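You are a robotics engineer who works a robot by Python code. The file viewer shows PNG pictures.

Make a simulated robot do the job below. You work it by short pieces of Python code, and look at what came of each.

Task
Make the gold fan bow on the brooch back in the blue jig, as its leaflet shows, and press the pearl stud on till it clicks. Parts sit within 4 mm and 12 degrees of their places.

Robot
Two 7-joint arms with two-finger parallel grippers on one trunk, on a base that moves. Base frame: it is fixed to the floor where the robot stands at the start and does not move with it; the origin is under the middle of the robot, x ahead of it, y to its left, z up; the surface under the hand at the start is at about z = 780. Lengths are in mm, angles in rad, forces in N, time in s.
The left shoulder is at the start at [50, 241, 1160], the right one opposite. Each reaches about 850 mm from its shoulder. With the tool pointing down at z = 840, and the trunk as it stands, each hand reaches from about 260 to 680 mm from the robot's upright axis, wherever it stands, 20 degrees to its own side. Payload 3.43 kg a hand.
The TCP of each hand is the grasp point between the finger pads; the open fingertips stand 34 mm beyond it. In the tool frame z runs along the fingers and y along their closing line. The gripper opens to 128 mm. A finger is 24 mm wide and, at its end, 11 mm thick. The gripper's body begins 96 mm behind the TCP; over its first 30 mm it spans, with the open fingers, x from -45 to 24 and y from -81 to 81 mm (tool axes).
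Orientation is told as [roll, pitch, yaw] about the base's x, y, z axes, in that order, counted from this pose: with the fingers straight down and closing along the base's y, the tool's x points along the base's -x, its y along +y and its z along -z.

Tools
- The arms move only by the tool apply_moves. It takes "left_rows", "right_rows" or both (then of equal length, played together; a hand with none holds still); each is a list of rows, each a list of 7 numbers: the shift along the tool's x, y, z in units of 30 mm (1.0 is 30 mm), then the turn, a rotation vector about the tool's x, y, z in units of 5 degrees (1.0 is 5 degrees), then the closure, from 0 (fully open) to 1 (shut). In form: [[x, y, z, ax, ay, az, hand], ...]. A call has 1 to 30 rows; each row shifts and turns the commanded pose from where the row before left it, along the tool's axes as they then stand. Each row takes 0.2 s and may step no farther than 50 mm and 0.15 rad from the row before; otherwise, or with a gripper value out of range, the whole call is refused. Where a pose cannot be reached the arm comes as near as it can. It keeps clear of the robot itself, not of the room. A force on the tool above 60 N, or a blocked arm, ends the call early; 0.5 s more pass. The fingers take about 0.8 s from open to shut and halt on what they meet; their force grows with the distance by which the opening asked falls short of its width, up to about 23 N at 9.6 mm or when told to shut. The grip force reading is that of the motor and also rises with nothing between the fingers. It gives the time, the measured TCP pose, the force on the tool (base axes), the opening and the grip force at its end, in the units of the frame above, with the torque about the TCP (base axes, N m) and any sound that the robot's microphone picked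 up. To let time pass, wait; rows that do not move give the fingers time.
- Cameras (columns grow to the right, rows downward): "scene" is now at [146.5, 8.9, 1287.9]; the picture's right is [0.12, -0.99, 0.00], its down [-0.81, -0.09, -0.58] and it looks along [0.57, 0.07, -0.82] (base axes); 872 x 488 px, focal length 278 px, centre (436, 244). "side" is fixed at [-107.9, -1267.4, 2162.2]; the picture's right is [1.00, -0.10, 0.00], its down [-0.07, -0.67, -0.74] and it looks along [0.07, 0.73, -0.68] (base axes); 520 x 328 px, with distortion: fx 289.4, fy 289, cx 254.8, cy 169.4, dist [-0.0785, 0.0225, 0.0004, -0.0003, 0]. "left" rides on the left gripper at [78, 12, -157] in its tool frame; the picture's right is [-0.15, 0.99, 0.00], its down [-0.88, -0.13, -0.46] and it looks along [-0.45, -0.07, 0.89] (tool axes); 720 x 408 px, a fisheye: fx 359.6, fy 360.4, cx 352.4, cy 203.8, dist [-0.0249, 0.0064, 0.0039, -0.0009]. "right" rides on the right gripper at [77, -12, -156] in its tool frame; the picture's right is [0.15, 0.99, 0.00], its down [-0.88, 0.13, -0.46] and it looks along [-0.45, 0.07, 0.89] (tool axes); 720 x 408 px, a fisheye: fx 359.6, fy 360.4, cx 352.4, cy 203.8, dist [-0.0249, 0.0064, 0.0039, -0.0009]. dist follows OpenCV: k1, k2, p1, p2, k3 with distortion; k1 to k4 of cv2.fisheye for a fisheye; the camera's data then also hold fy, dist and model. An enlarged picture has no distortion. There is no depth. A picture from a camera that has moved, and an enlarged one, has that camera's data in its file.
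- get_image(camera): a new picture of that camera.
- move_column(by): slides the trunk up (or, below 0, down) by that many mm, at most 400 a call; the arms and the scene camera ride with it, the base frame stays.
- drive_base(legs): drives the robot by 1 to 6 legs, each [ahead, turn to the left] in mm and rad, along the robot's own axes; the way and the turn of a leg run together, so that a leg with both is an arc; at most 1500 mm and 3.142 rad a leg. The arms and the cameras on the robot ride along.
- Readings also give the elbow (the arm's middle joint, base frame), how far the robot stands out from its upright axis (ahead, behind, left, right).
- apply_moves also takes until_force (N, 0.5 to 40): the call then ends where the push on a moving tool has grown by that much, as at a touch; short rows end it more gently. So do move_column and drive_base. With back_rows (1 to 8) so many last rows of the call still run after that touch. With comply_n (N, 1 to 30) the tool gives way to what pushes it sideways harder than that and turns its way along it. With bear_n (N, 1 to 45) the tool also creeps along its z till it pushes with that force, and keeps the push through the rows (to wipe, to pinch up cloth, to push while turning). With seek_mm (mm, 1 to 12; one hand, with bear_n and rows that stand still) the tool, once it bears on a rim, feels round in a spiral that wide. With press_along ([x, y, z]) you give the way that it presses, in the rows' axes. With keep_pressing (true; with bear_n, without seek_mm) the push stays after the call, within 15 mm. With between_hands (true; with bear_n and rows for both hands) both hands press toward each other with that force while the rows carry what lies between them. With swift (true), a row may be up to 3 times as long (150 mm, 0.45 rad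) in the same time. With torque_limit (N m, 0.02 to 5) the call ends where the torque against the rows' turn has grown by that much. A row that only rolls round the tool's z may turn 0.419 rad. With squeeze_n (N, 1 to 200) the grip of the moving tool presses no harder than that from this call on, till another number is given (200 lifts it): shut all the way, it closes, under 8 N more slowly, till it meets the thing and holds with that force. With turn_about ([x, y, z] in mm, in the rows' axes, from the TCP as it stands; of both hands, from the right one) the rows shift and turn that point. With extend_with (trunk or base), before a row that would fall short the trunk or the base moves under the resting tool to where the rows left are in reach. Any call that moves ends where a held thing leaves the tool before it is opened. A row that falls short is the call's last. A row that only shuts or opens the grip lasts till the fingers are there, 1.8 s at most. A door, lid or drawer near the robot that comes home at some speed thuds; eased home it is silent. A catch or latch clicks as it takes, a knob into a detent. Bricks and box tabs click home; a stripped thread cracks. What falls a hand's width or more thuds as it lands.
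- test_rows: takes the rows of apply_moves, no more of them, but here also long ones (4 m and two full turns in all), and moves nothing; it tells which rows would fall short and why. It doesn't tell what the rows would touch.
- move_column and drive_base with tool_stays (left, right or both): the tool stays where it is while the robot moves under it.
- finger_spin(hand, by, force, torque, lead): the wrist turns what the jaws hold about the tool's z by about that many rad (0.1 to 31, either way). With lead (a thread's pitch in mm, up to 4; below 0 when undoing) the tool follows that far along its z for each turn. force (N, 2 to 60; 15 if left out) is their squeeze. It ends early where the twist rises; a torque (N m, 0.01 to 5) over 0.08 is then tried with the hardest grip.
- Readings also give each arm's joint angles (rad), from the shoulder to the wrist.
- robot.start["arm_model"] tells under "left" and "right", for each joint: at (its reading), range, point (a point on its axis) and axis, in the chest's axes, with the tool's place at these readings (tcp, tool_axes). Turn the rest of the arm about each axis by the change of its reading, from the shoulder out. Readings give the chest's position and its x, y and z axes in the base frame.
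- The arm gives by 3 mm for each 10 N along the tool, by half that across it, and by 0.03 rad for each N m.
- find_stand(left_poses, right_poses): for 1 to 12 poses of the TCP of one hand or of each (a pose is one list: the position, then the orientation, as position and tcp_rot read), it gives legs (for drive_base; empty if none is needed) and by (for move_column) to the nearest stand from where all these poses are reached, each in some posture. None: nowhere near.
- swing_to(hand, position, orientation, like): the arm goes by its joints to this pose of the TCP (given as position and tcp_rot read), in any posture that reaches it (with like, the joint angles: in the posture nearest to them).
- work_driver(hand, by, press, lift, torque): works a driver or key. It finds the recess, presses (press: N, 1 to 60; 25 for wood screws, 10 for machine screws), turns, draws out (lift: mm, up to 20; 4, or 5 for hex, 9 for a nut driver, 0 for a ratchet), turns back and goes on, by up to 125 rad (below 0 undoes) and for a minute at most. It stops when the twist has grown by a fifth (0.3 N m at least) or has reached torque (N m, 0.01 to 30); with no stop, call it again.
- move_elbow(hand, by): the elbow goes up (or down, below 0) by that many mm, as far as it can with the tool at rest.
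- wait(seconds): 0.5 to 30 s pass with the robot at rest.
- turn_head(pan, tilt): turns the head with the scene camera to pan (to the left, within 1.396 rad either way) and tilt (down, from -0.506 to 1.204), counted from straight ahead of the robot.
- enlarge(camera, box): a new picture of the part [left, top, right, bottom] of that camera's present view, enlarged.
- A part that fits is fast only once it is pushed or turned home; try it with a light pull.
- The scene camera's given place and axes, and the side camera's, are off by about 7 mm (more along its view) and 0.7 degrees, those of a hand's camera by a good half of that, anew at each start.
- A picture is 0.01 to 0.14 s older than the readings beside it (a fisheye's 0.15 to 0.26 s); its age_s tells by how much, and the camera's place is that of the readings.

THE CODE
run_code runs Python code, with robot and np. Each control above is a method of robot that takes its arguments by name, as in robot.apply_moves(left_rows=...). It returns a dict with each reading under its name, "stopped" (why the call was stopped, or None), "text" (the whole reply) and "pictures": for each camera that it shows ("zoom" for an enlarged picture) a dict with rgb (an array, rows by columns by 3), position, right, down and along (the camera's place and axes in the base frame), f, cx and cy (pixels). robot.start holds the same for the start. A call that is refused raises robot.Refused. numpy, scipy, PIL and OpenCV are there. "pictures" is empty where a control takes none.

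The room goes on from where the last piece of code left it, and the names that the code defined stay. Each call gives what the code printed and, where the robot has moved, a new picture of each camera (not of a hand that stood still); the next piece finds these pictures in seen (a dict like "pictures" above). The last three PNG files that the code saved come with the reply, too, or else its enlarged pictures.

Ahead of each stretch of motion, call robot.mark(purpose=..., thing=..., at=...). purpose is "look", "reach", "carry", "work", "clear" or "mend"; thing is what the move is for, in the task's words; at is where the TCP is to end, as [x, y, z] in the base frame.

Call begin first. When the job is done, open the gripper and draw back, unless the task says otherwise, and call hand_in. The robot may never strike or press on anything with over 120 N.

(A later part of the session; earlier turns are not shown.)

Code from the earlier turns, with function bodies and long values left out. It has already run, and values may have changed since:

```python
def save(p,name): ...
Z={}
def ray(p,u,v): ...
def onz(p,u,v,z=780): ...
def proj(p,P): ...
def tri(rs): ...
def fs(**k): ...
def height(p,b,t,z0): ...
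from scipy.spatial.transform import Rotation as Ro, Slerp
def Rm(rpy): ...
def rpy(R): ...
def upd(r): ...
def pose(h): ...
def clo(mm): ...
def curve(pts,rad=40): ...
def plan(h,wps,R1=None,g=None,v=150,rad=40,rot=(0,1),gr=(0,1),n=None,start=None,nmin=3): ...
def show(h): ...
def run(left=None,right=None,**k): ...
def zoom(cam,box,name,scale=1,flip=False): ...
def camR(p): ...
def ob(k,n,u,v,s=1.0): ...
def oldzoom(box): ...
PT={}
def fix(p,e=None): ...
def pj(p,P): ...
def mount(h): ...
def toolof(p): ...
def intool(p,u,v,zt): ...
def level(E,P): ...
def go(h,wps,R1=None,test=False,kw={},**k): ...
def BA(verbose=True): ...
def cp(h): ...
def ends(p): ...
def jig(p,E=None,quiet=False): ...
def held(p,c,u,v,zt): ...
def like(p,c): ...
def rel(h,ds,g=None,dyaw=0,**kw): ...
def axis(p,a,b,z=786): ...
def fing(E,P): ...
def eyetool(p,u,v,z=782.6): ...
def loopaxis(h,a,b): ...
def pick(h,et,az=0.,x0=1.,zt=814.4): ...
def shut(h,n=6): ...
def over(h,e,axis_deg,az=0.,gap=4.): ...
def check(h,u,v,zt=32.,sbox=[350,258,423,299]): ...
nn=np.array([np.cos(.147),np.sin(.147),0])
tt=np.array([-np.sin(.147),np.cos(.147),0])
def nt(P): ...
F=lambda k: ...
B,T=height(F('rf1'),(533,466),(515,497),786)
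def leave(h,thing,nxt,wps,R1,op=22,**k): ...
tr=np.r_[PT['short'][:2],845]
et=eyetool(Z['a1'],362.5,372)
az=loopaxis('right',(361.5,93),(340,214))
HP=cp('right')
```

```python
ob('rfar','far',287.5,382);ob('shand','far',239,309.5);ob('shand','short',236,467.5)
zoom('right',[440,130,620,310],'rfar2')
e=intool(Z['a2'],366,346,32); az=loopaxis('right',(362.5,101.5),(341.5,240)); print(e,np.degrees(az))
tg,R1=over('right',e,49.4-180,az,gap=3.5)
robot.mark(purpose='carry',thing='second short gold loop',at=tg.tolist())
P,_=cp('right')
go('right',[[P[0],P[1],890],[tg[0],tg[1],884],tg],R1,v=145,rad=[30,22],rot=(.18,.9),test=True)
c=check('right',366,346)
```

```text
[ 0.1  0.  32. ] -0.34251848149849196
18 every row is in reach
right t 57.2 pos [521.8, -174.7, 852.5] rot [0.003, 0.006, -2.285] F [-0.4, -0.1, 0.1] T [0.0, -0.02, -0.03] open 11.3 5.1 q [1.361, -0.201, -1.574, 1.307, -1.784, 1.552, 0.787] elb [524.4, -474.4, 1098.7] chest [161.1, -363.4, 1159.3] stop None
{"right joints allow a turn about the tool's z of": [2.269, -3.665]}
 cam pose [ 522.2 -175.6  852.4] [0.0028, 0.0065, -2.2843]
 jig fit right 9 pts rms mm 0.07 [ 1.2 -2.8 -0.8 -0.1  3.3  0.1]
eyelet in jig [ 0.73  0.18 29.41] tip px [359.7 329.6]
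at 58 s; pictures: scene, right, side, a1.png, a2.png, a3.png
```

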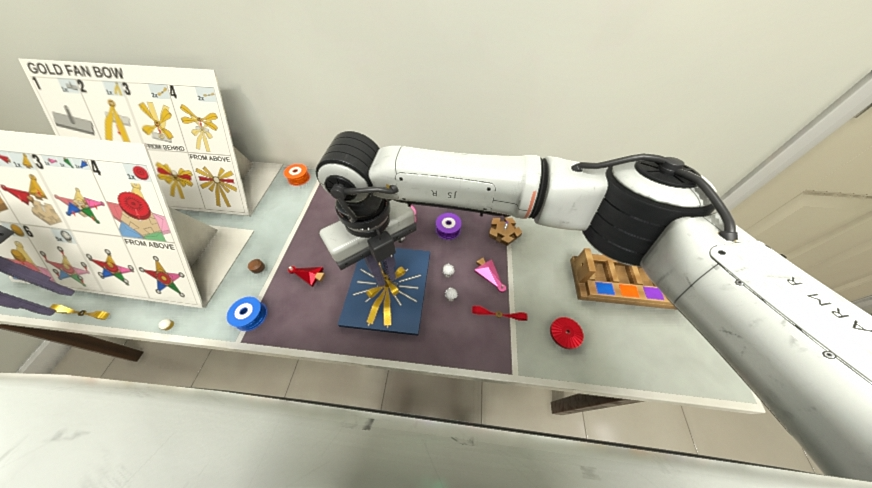

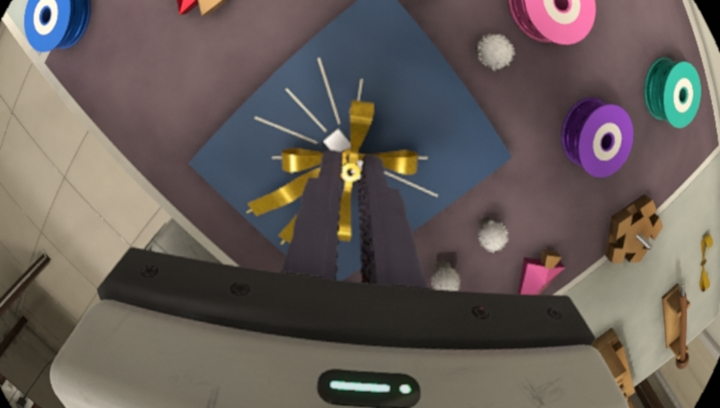

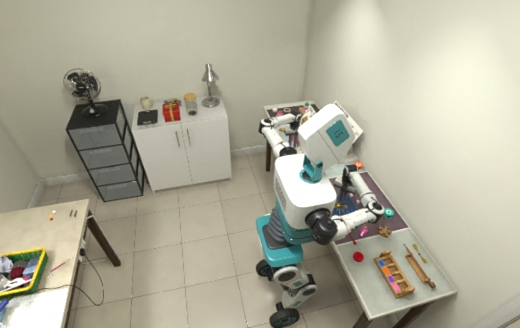

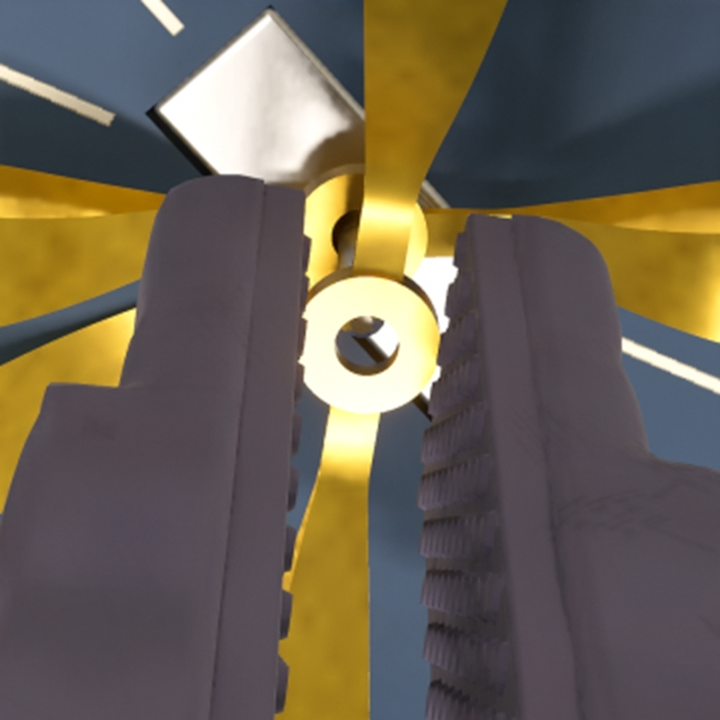

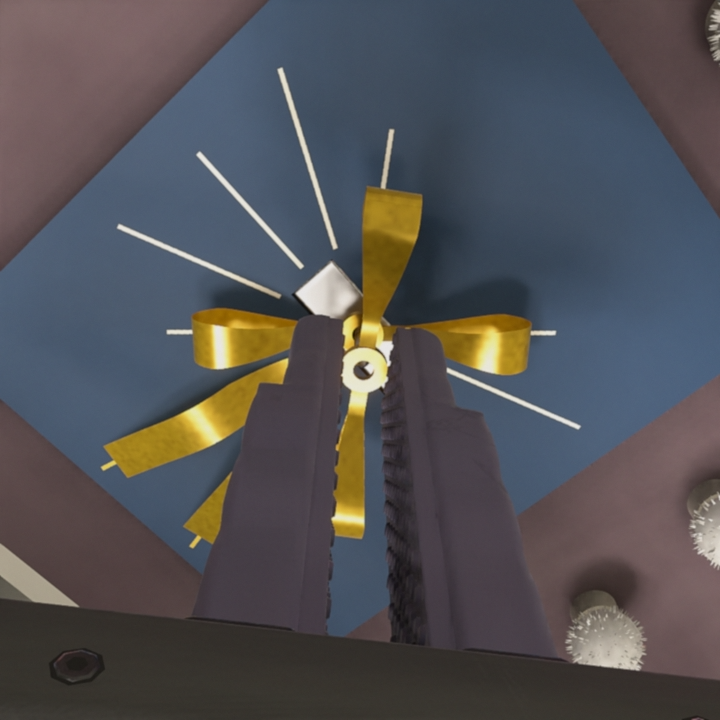

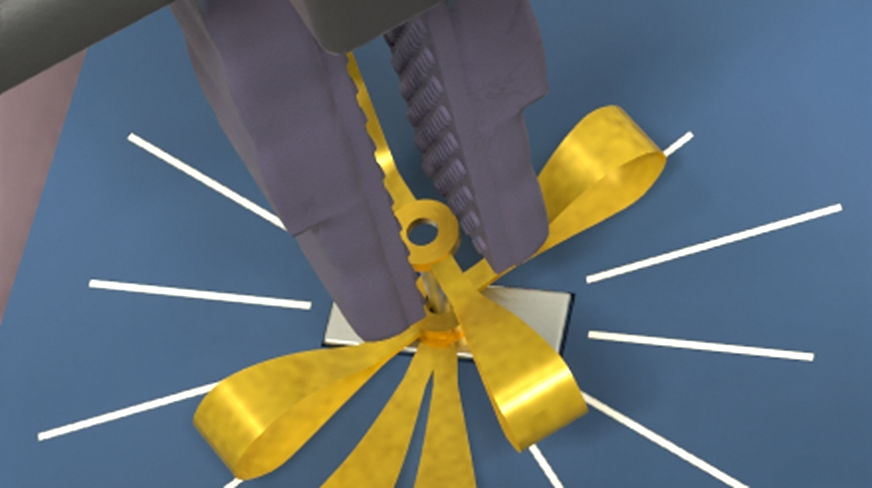

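```python
cS=jig(Z['a3'])
with np.printoptions(precision=2):
    T,_=tri([ray(like(Z['a1'],c),367,346),ray(cS,422,231)]); print(T,_)
rel('right',[[-.55,-.05,-2],[0,0,-2],[0,0,-2],[0,0,-4],[0,0,-4.5],[0,0,-3]],until_force=3)
upd(robot.wait(seconds=.5))
zoom('right',[320,145,380,205],'a1'); zoom('scene',[350,258,423,299],'a3')
```

```text
jig fit scene 9 pts rms mm 0.08 [ 0.5 -1.9  1.9 -0.9  1.   0.6]
[ 0.85  0.45 30.06] [0.13511830537046562, 0.13511830537046768]
right t 59.3 pos [523.7, -175.6, 835.8] rot [0.002, 0.005, -2.283] F [0.4, -0.2, 0.5] T [-0.02, 0.02, -0.02] open 11.3 4.6 q [1.335, -0.201, -1.6, 1.292, -1.803, 1.522, 0.78] elb [523.0, -477.3, 1089.3] chest [161.0, -363.4, 1159.3] stop None
{"right joints allow a turn about the tool's z of": [2.269, -3.665]}
 pose [ 523.4 -175.7  835.1]
at 60 s; pictures: scene, right, side, a1.png, a3.png
```

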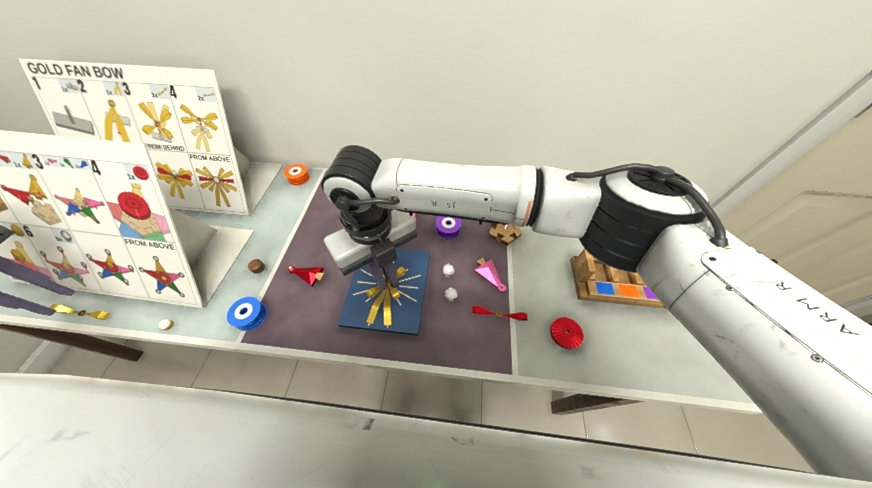

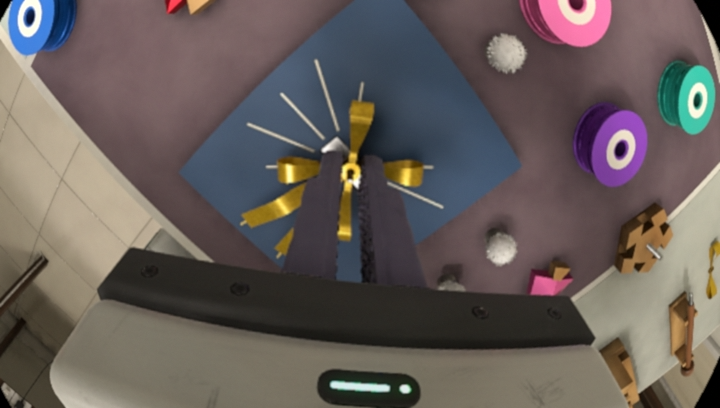

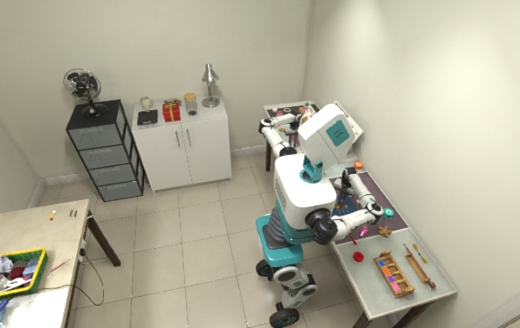

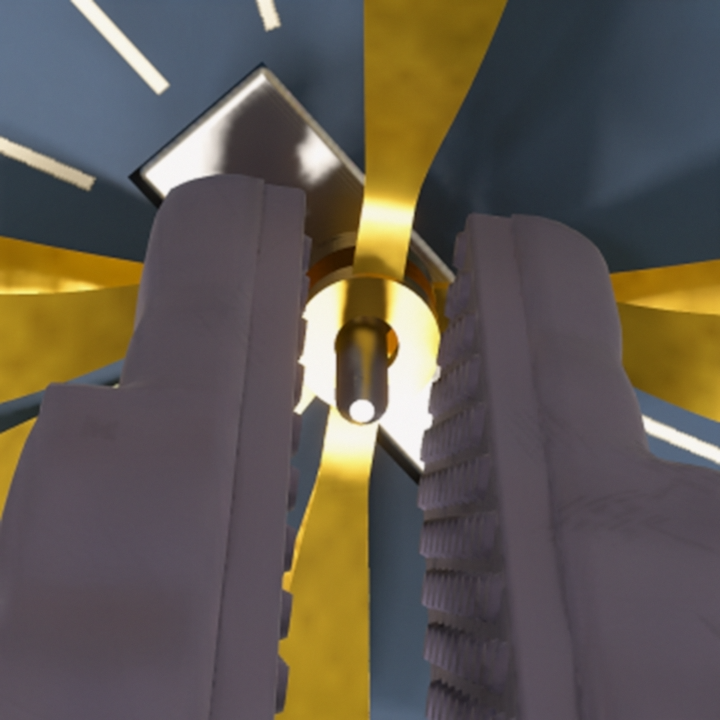

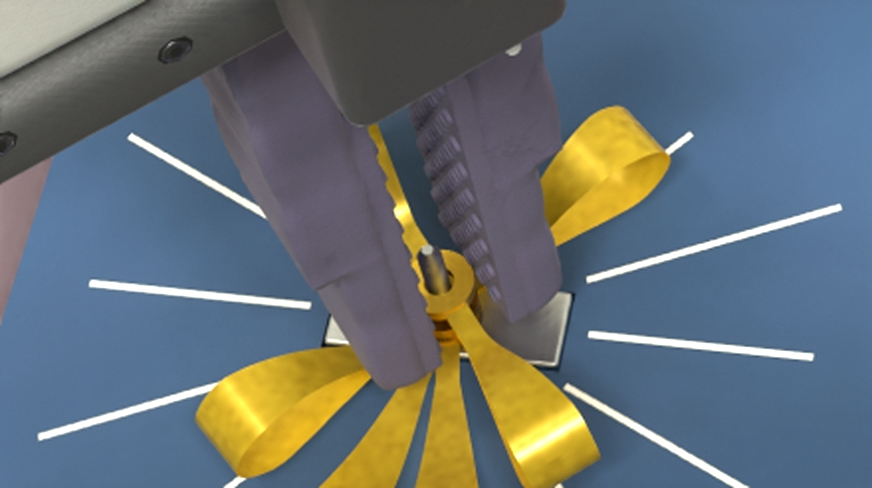

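```python
BA(False); print(nt(PT['far']),PT['pt'])
L=dict(seen['right']);L['cam']='right'
for u,v in [(133,248),(570,295)]: print('rail',intool(L,u,v,-96))
o,d=ray(F('shand'),371,357); o=HP[1].T@(o-HP[0]); d=HP[1].T@d; print('rail corner',o+d*(-96-o[2])/d[2], o+d*(24-o[0])/d[0])
o,d=ray(F('shand'),552,275); o=HP[1].T@(o-HP[0]); d=HP[1].T@d; print('body corner',o+d*(-24-o[0])/d[0])
p=F('rfar')
for u,v in [(391,103),(455,117),(174,620),(236,627)]: print(nt(onz(p,u,v,786)))
print('edge',nt(onz(p,718,82,780)),nt(onz(p,404,716,780)))
# lobe top
print(nt(tri([ray(F('sp2'),550,104),ray(F('rfar'),236,627)])[0]))
af=axis(Z['rfar'],(423,110),(205,624)); print(af)
u=np.array([np.cos(af[0]),np.sin(af[0]),0]); w=np.array([-u[1],u[0],0])
Rf=Ro.from_rotvec(u*np.radians(10)).as_matrix()@Rm([0,0,af[0]]); print(Rf[:,2],rpy(Rf).round(3).tolist())
G=np.r_[(PT['far']+48*u)[:2],784.6]   # middle between the fingertips
tf=G-34*Rf[:,2]; pre=tf+[0,0,24]-3*w
P,_=cp('right')
rows=plan('right',[[P[0],P[1],888],np.r_[(pre-12*w)[:2],893],pre,tf],Rf,start=cp('right'),rot=(.1,.72))
print(nt(tf),robot.test_rows(right_rows=rows)['text'])
```

```text
chi2 65.79553839130824 dof 132 max px 1.129247818070932
[ 770.4 -666.5  782.2] [ 522.5 -175.2  815.8]
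rail [ 21.7 -63.1 -96. ]
rail [ 22.8  65.5 -96. ]
rail corner [ 21.6 -62.  -96. ] [ 24.  -65.3 -99.4]
body corner [ -24.   -54.  -139.1]
[ 765.8 -607.1  786. ]
[ 778.3 -608.   786. ]
[ 760.9 -726.2  786. ]
[ 775.2 -726.1  786. ]
edge [ 827.5 -596.   780. ] [ 827.1 -750.4  780. ]
[ 776.2 -727.5  784.7]
(-1.4572662907116383, 118.80051279166833)
[ 0.2  0.  -1. ] [0.175, 0.0, -1.457]
[ 762.9 -714.3  818.1] every row is in reach
at 60 s; pictures: scene, side
```

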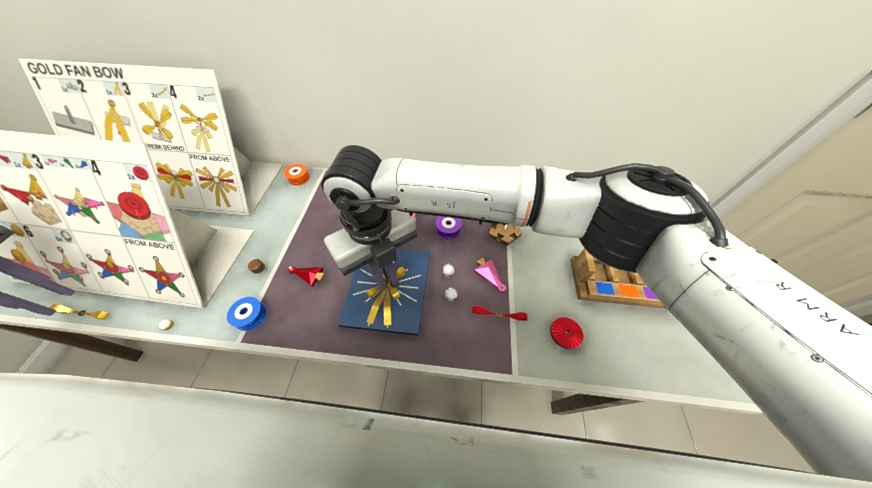

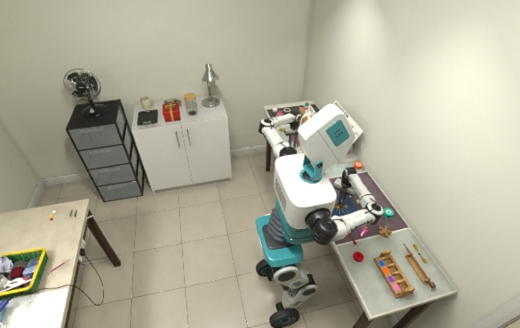

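```python
rel('right',[[0,0,-1.]])
P,_=cp('right'); robot.mark(purpose='clear',thing='second short gold loop',at=[P[0],P[1],P[2]+30])
run(right=[[0,0,0,0,0,0,clo(18)]])
robot.mark(purpose='reach',thing='first long gold loop',at=pre.tolist())
go('right',[[P[0],P[1],888],np.r_[(pre-12*w)[:2],893],pre],Rf,g=clo(26),gr=(.1,.3),v=155,rad=[28,25],rot=(.1,.72),test=True)
upd(robot.wait(seconds=.5))
zoom('right',[270,20,450,200],'a1'); zoom('scene',[335,255,440,335],'a3'); zoom('scene',[540,160,640,220],'a2')
```

```text
right t 60.2 pos [521.5, -174.9, 835.6] rot [0.002, 0.006, -2.286] F [0.0, 0.2, 0.4] T [0.0, 0.03, 0.04] open 11.3 4.7 q [1.333, -0.201, -1.602, 1.292, -1.805, 1.52, 0.78] elb [522.7, -477.8, 1090.7] chest [161.0, -363.4, 1159.3] stop None
{"right joints allow a turn about the tool's z of": [2.269, -3.665]}
 pose [ 522.5 -175.7  834.7]
right t 61.0 pos [521.2, -175.0, 836.4] rot [0.002, 0.006, -2.286] F [-0.5, -0.6, 3.4] T [0.0, -0.01, 0.0] open 15.9 0.0 q [1.335, -0.201, -1.6, 1.292, -1.805, 1.52, 0.78] elb [520.4, -472.4, 1089.2] chest [160.9, -363.5, 1159.4] stop None
{'left_mean force': [0.0, -0.23, -0.12], 'right_mean force': [-0.05, -0.15, 1.04], "right joints allow a turn about the tool's z of": [2.269, -3.665]}
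20 every row is in reach
right t 65.5 pos [856.9, -594.1, 840.6] rot [0.173, -0.003, -1.462] F [0.5, -0.7, -0.1] T [-0.05, 0.01, -0.02] open 26.1 0.0 q [1.401, 0.524, -1.522, 0.789, -1.705, 1.279, -1.265] elb [534.8, -695.9, 1113.5] chest [161.0, -363.3, 1159.3] stop None
{"right joints allow a turn about the tool's z of": [4.189, -1.745]}
 cam pose [ 856.5 -594.6  840.9] [0.1734, -0.0023, -1.462]
at 66 s; pictures: scene, right, side, a1.png, a3.png, a2.png
```

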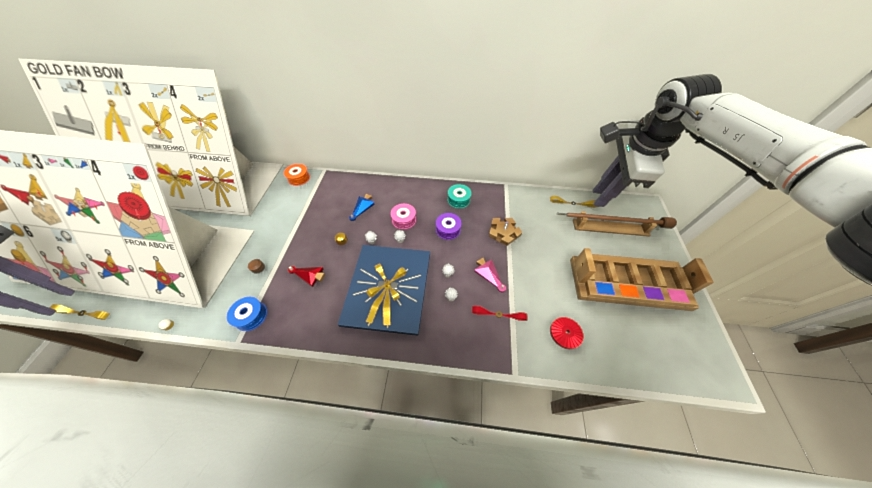

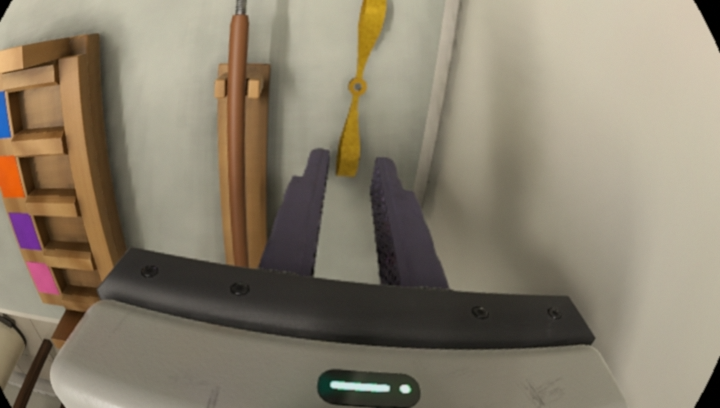

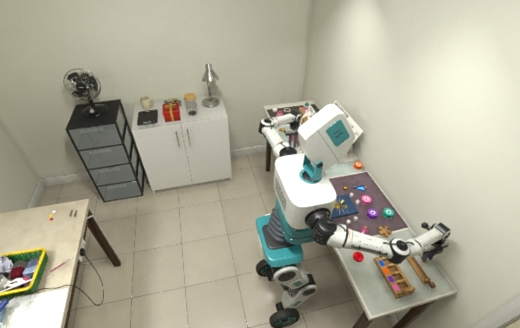

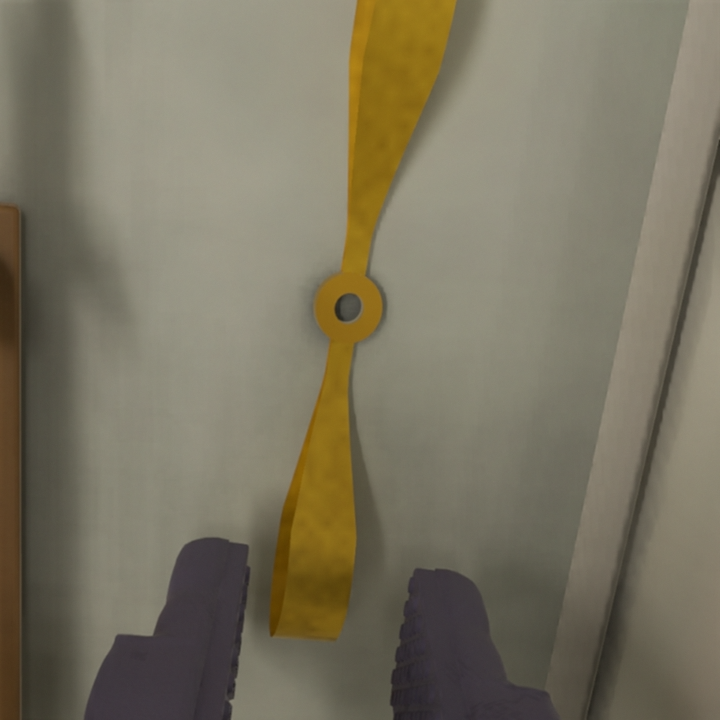

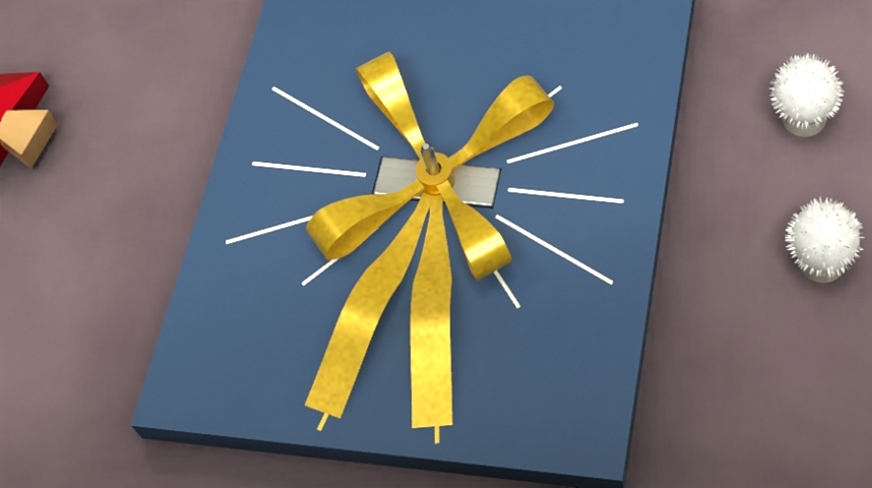

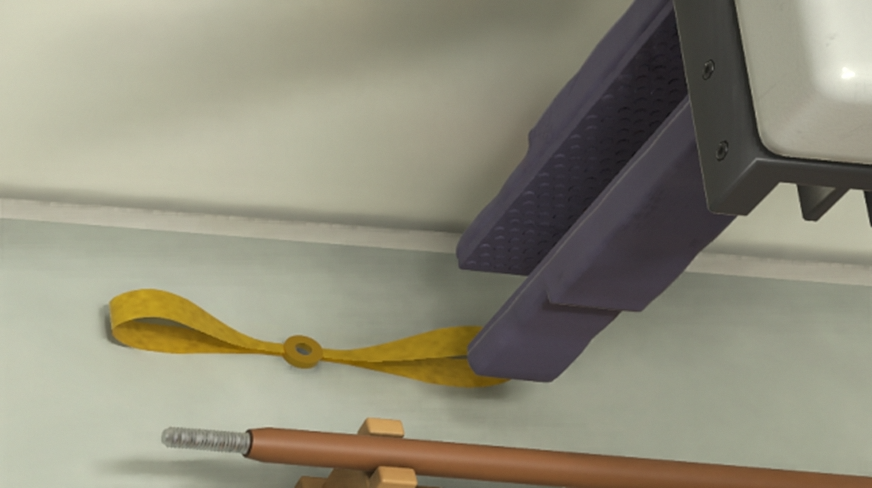

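```python
p=Z['a1']; P,R=cp('right')
E_=P+R@eyetool(p,349,307.5); A=P+R@eyetool(p,304,638,785.5); d=(A-E_); d[2]=0; d/=np.linalg.norm(d)
print(nt(E_),nt(A),np.arctan2(d[1],d[0]))
G=np.r_[(E_+48*d)[:2],786.5]; dl=G-(P+34*R[:,2]); print(nt(dl))
robot.mark(purpose='reach',thing='first long gold loop',at=(P+dl-[0,0,2]).tolist())
g=clo(21)
ds=[[dl[0]*.5,dl[1]*.5,dl[2]*.2,g],[dl[0]*.5,dl[1]*.5,dl[2]*.25,g],[0,0,dl[2]*.35,g],[0,0,dl[2]*.2,g]]+[[0,0,-.7,g]]*7+[[0,0,.4,g]]
rel('right',ds,until_force=2.5,back_rows=1)
zoom('right',[290,70,420,200],'a1'); zoom('scene',[545,180,618,221],'a2')
```

```text
[ 769.6 -666.7  782.6] [ 767.4 -726.9  785.5] -1.461314302724278
[  2.   -0.5 -20.7]
right t 68.7 pos [858.6, -595.9, 816.8] rot [0.171, -0.003, -1.46] F [0.3, -0.1, 0.6] T [0.03, 0.03, 0.01] open 19.9 0.0 q [1.361, 0.49, -1.522, 0.717, -1.703, 1.234, -1.304] elb [535.1, -688.1, 1103.2] chest [161.0, -363.4, 1159.3] stop None
{"right joints allow a turn about the tool's z of": [4.363, -1.571]}
 pose [ 859.1 -595.8  817.2]
at 69 s; pictures: scene, right, side, a1.png, a2.png
```

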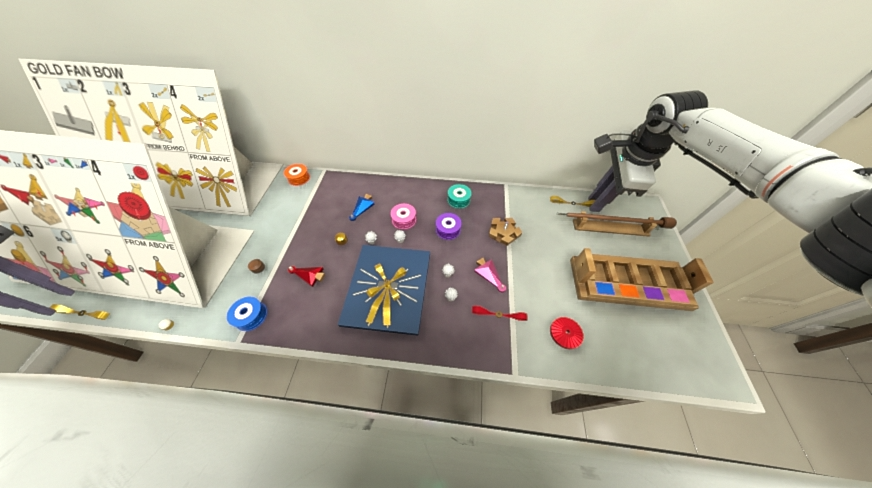

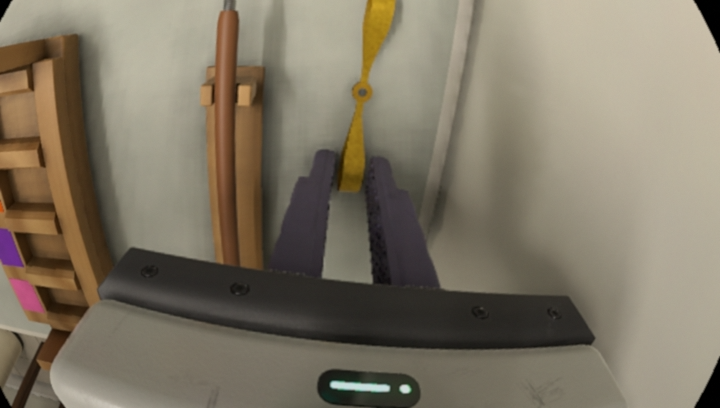

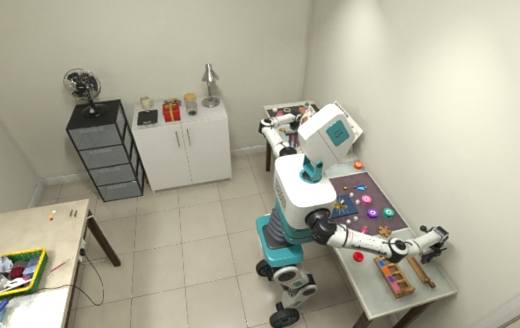

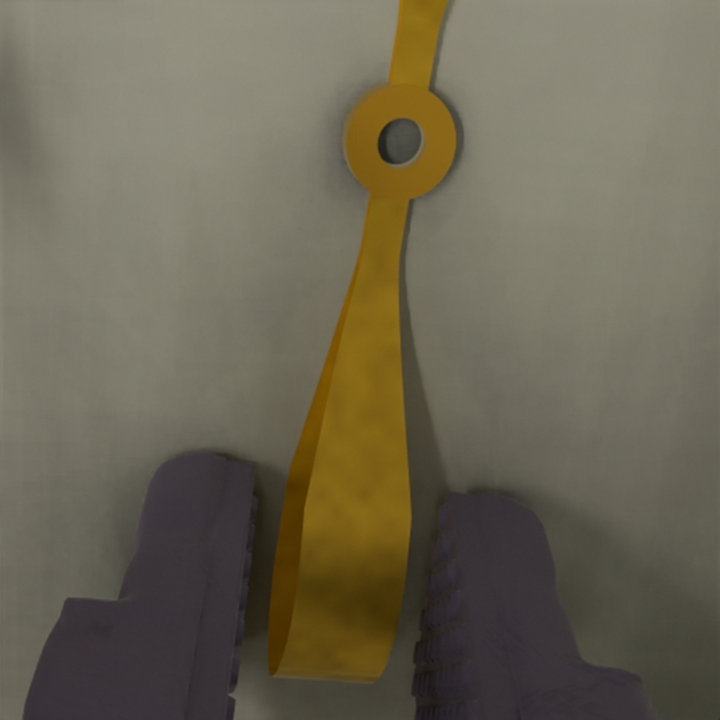

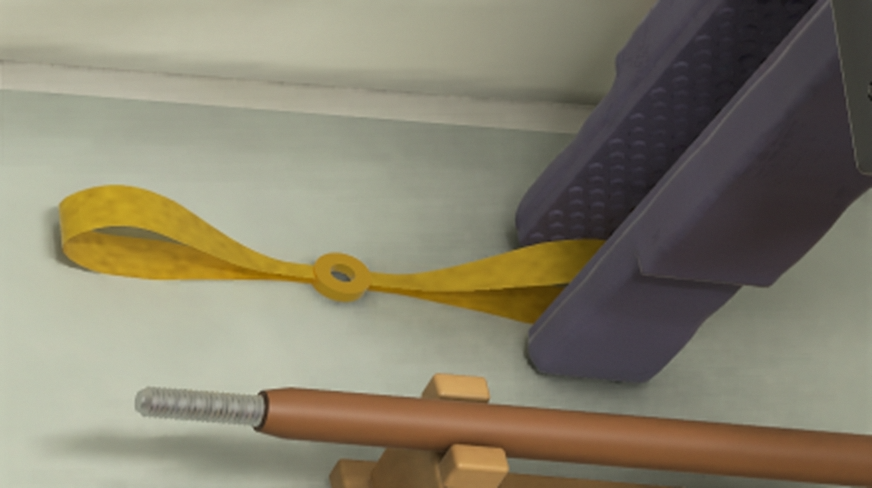

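```python
shut('right',6); upd(robot.wait(seconds=.5)); show('right')
zoom('right',[290,70,420,200],'a1'); zoom('scene',[545,180,618,221],'a2')
```

```text
right t 70.1 pos [858.5, -595.7, 816.9] rot [0.171, -0.003, -1.46] F [0.6, -0.4, 0.3] T [0.01, -0.04, -0.03] open 12.7 6.0 q [1.361, 0.49, -1.522, 0.717, -1.703, 1.236, -1.302] elb [535.1, -688.1, 1103.2] chest [161.0, -363.4, 1159.3] stop None
{'left_mean force': [0.07, -0.04, -0.09], 'right_mean force': [0.0, -0.12, 0.22], "right joints allow a turn about the tool's z of": [4.363, -1.571]}
right t 70.6 pos [858.5, -595.8, 816.9] rot [0.171, -0.003, -1.46] F [-1.2, -0.5, -0.1] T [-0.01, -0.01, 0.02] open 12.4 6.6 q [1.361, 0.49, -1.522, 0.717, -1.703, 1.236, -1.302] elb [535.1, -688.1, 1103.2] chest [161.0, -363.4, 1159.3] stop None
at 71 s; pictures: scene, right, side, a1.png, a2.png
```

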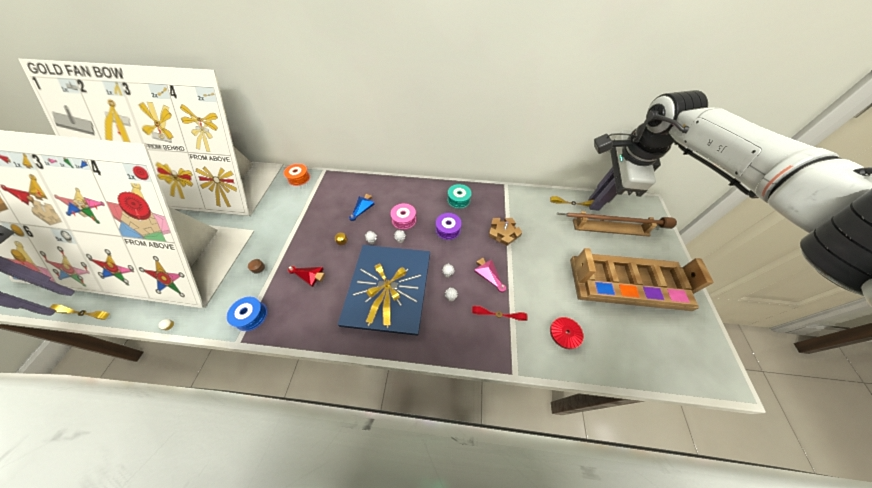

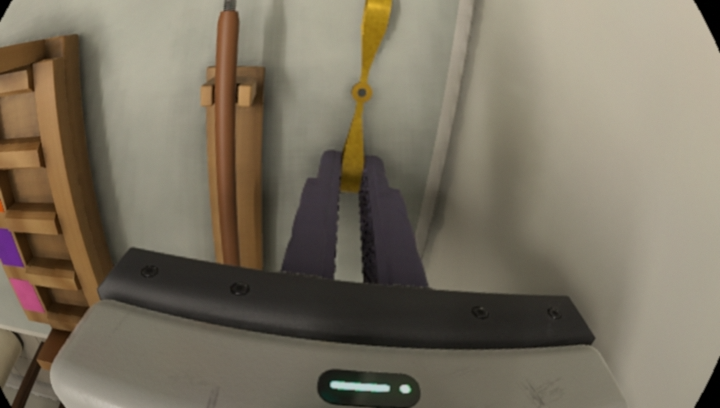

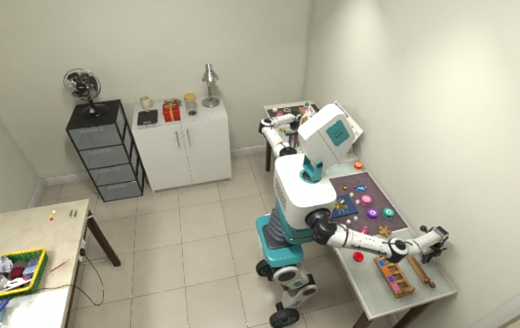

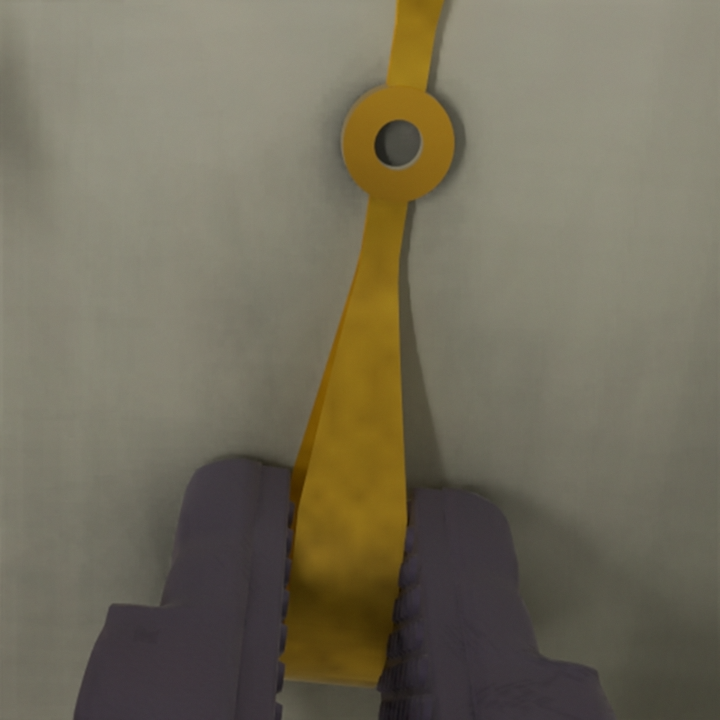

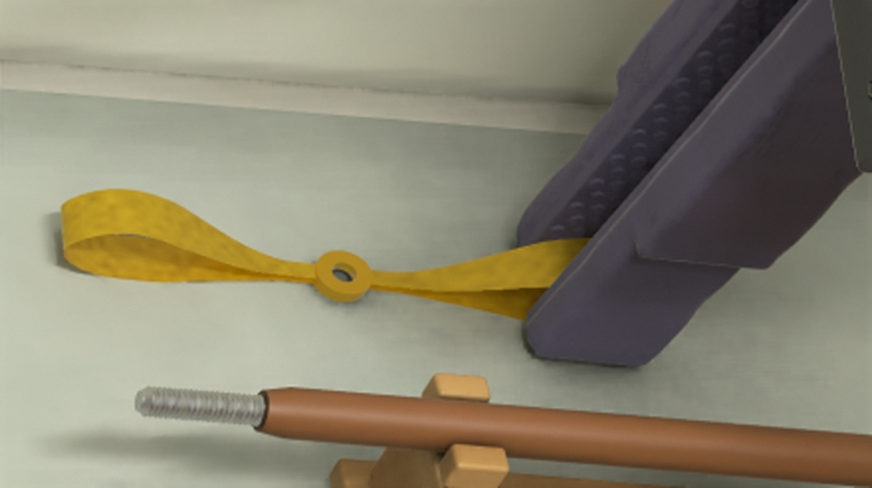

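```python
e=eyetool(Z['a1'],398,144.5,783.3); az=float(np.arctan2(e[1],e[0])); print(e,np.degrees(az))
R1=Rm([.035,0,np.radians(122.9-180)]); tg=PT['pt']+[0,0,7.5]-R1@e
robot.mark(purpose='carry',thing='first long gold loop',at=tg.tolist())
P,_=cp('right')
go('right',[np.r_[(P-8*nn)[:2],896],[tg[0],tg[1],890],tg],R1,v=145,rad=[30,22],rot=(.3,.85),test=True)
upd(robot.wait(seconds=.5))
def check2():
    zoom('right',[331,62,391,122],'a1'); zoom('right',[230,0,490,200],'a2'); zoom('scene',[340,245,440,310],'a3')
check2()
```

```text
[48.  -0.5 34.3] -0.5740393847699705
20 every row is in reach
right t 75.0 pos [548.7, -215.2, 856.7] rot [0.037, 0.003, -0.995] F [-0.6, 0.2, 0.0] T [0.01, 0.02, -0.02] open 12.4 6.6 q [1.424, -0.051, -1.628, 1.447, -1.742, 1.484, -0.503] elb [545.0, -520.3, 1114.5] chest [161.2, -364.5, 1160.8] stop None
{"right joints allow a turn about the tool's z of": [3.84, -2.443]}
 cam pose [ 548.  -215.8  856.7] [0.0369, 0.0026, -0.9948]
at 75 s; pictures: scene, right, side, a1.png, a2.png, a3.png
```

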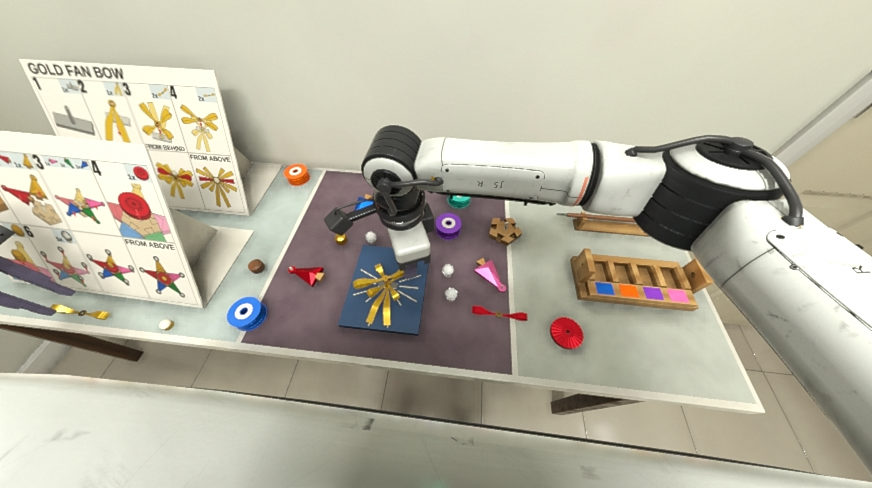

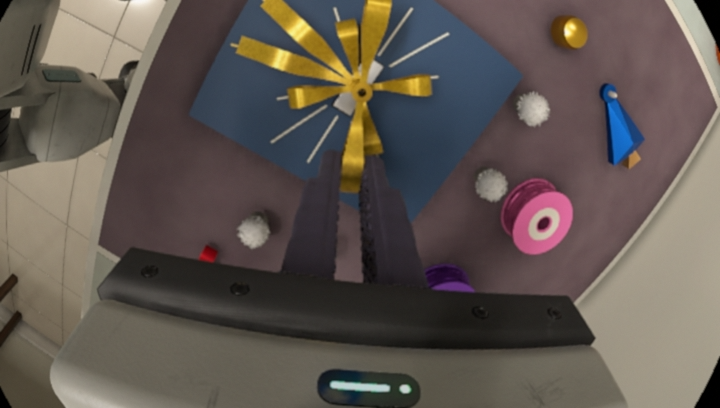

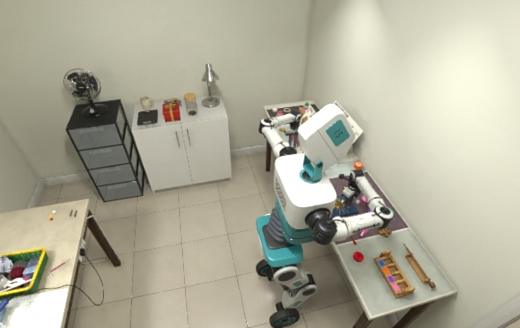

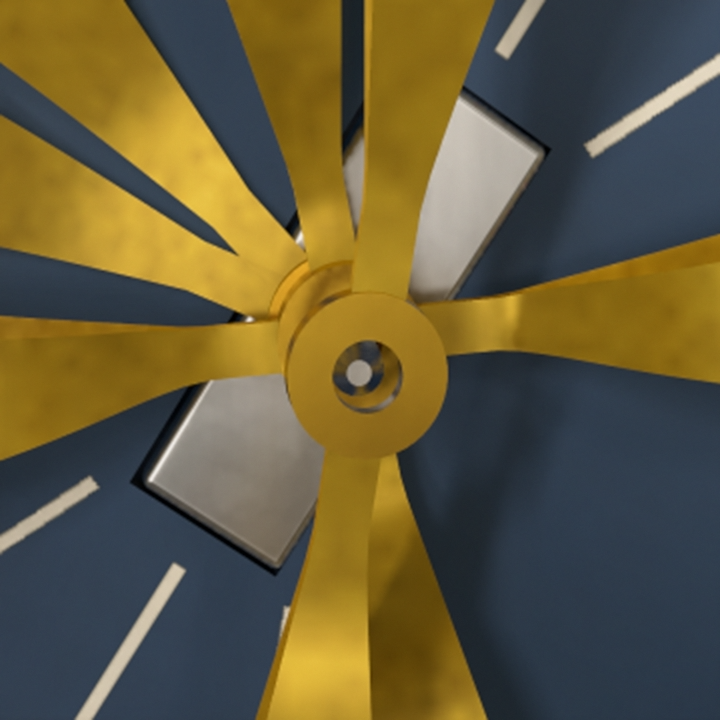

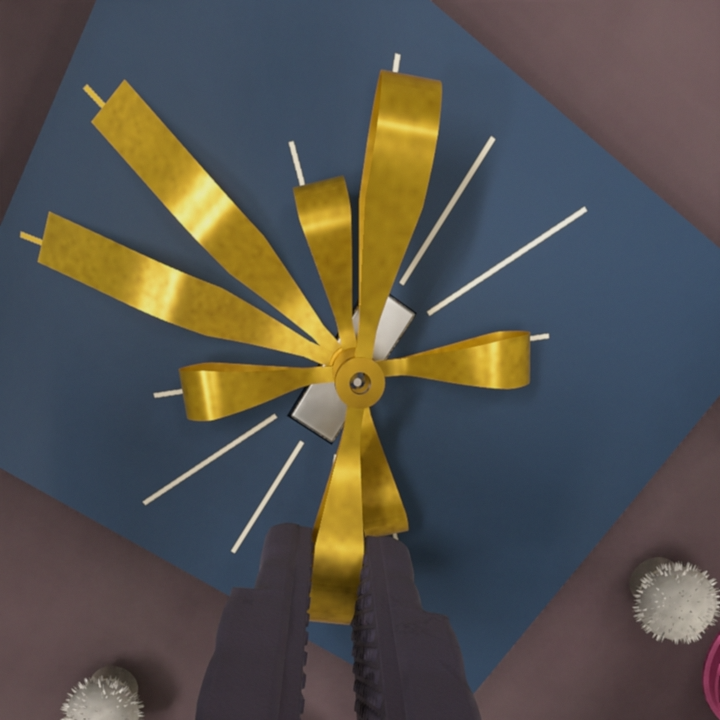

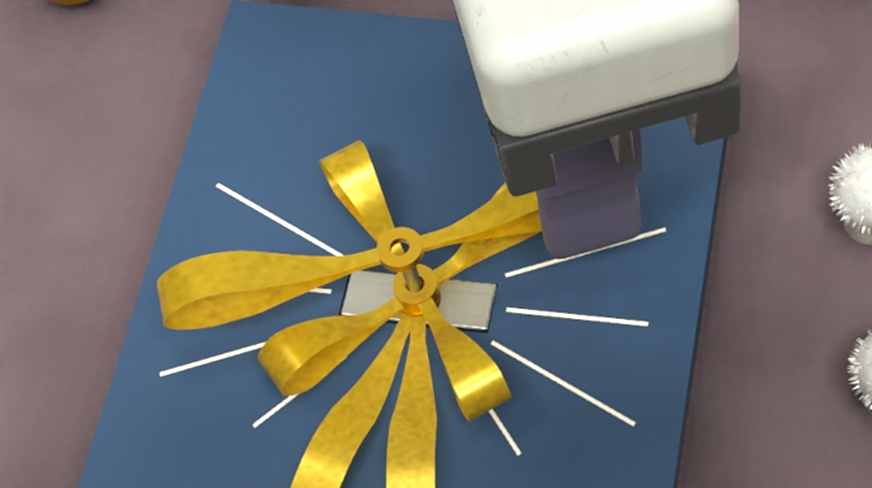

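```python
c=jig(Z['a2']); cS=jig(Z['a3']); c1=like(Z['a1'],c)
with np.printoptions(precision=2):
    T,_=tri([ray(c1,367.5,376.5),ray(cS,399,246)]); tip=onz(c1,358.5,373.5,24.4); H=held(Z['a1'],c,367.5,376.5,34.3); print(T,_,H,tip)
    off=onz(c1,367.5,376.5,T[2])-tip; print(off)
assert np.linalg.norm(off[:2])<1.5 and 28<T[2]<34
robot.mark(purpose='carry',thing='first long gold loop',at=[548,-215.5,839])
rel('right',[[-off[0],-off[1],-2.5],[0,0,-(T[2]-27-2.5)]])
upd(robot.wait(seconds=.5)); check2()
```

```text
jig fit right 12 pts rms mm 0.14 [ 3.3  0.5  2.4 -0.6  0.9 -2. ]
 jig fit scene 11 pts rms mm 0.07 [ 1.  -1.2  1.7  0.7  0.1 -0.4]
[ 0.15  0.87 30.28] [0.04446083570845014, 0.04446083570846529] [ 0.22  0.83 30.07] [ 0.46  0.09 24.4 ]
[-0.27  0.76  5.88]
right t 76.2 pos [548.3, -216.5, 854.5] rot [0.038, 0.001, -0.995] F [0.2, -0.8, -1.3] T [0.0, -0.02, -0.01] open 12.4 6.4 q [1.421, -0.045, -1.632, 1.449, -1.747, 1.478, -0.504] elb [541.6, -521.9, 1112.0] chest [161.2, -364.5, 1160.8] stop None
{"right joints allow a turn about the tool's z of": [3.84, -2.443]}
 pose [ 548.4 -216.9  853.8]
at 77 s; pictures: scene, right, side, a1.png, a2.png, a3.png
```

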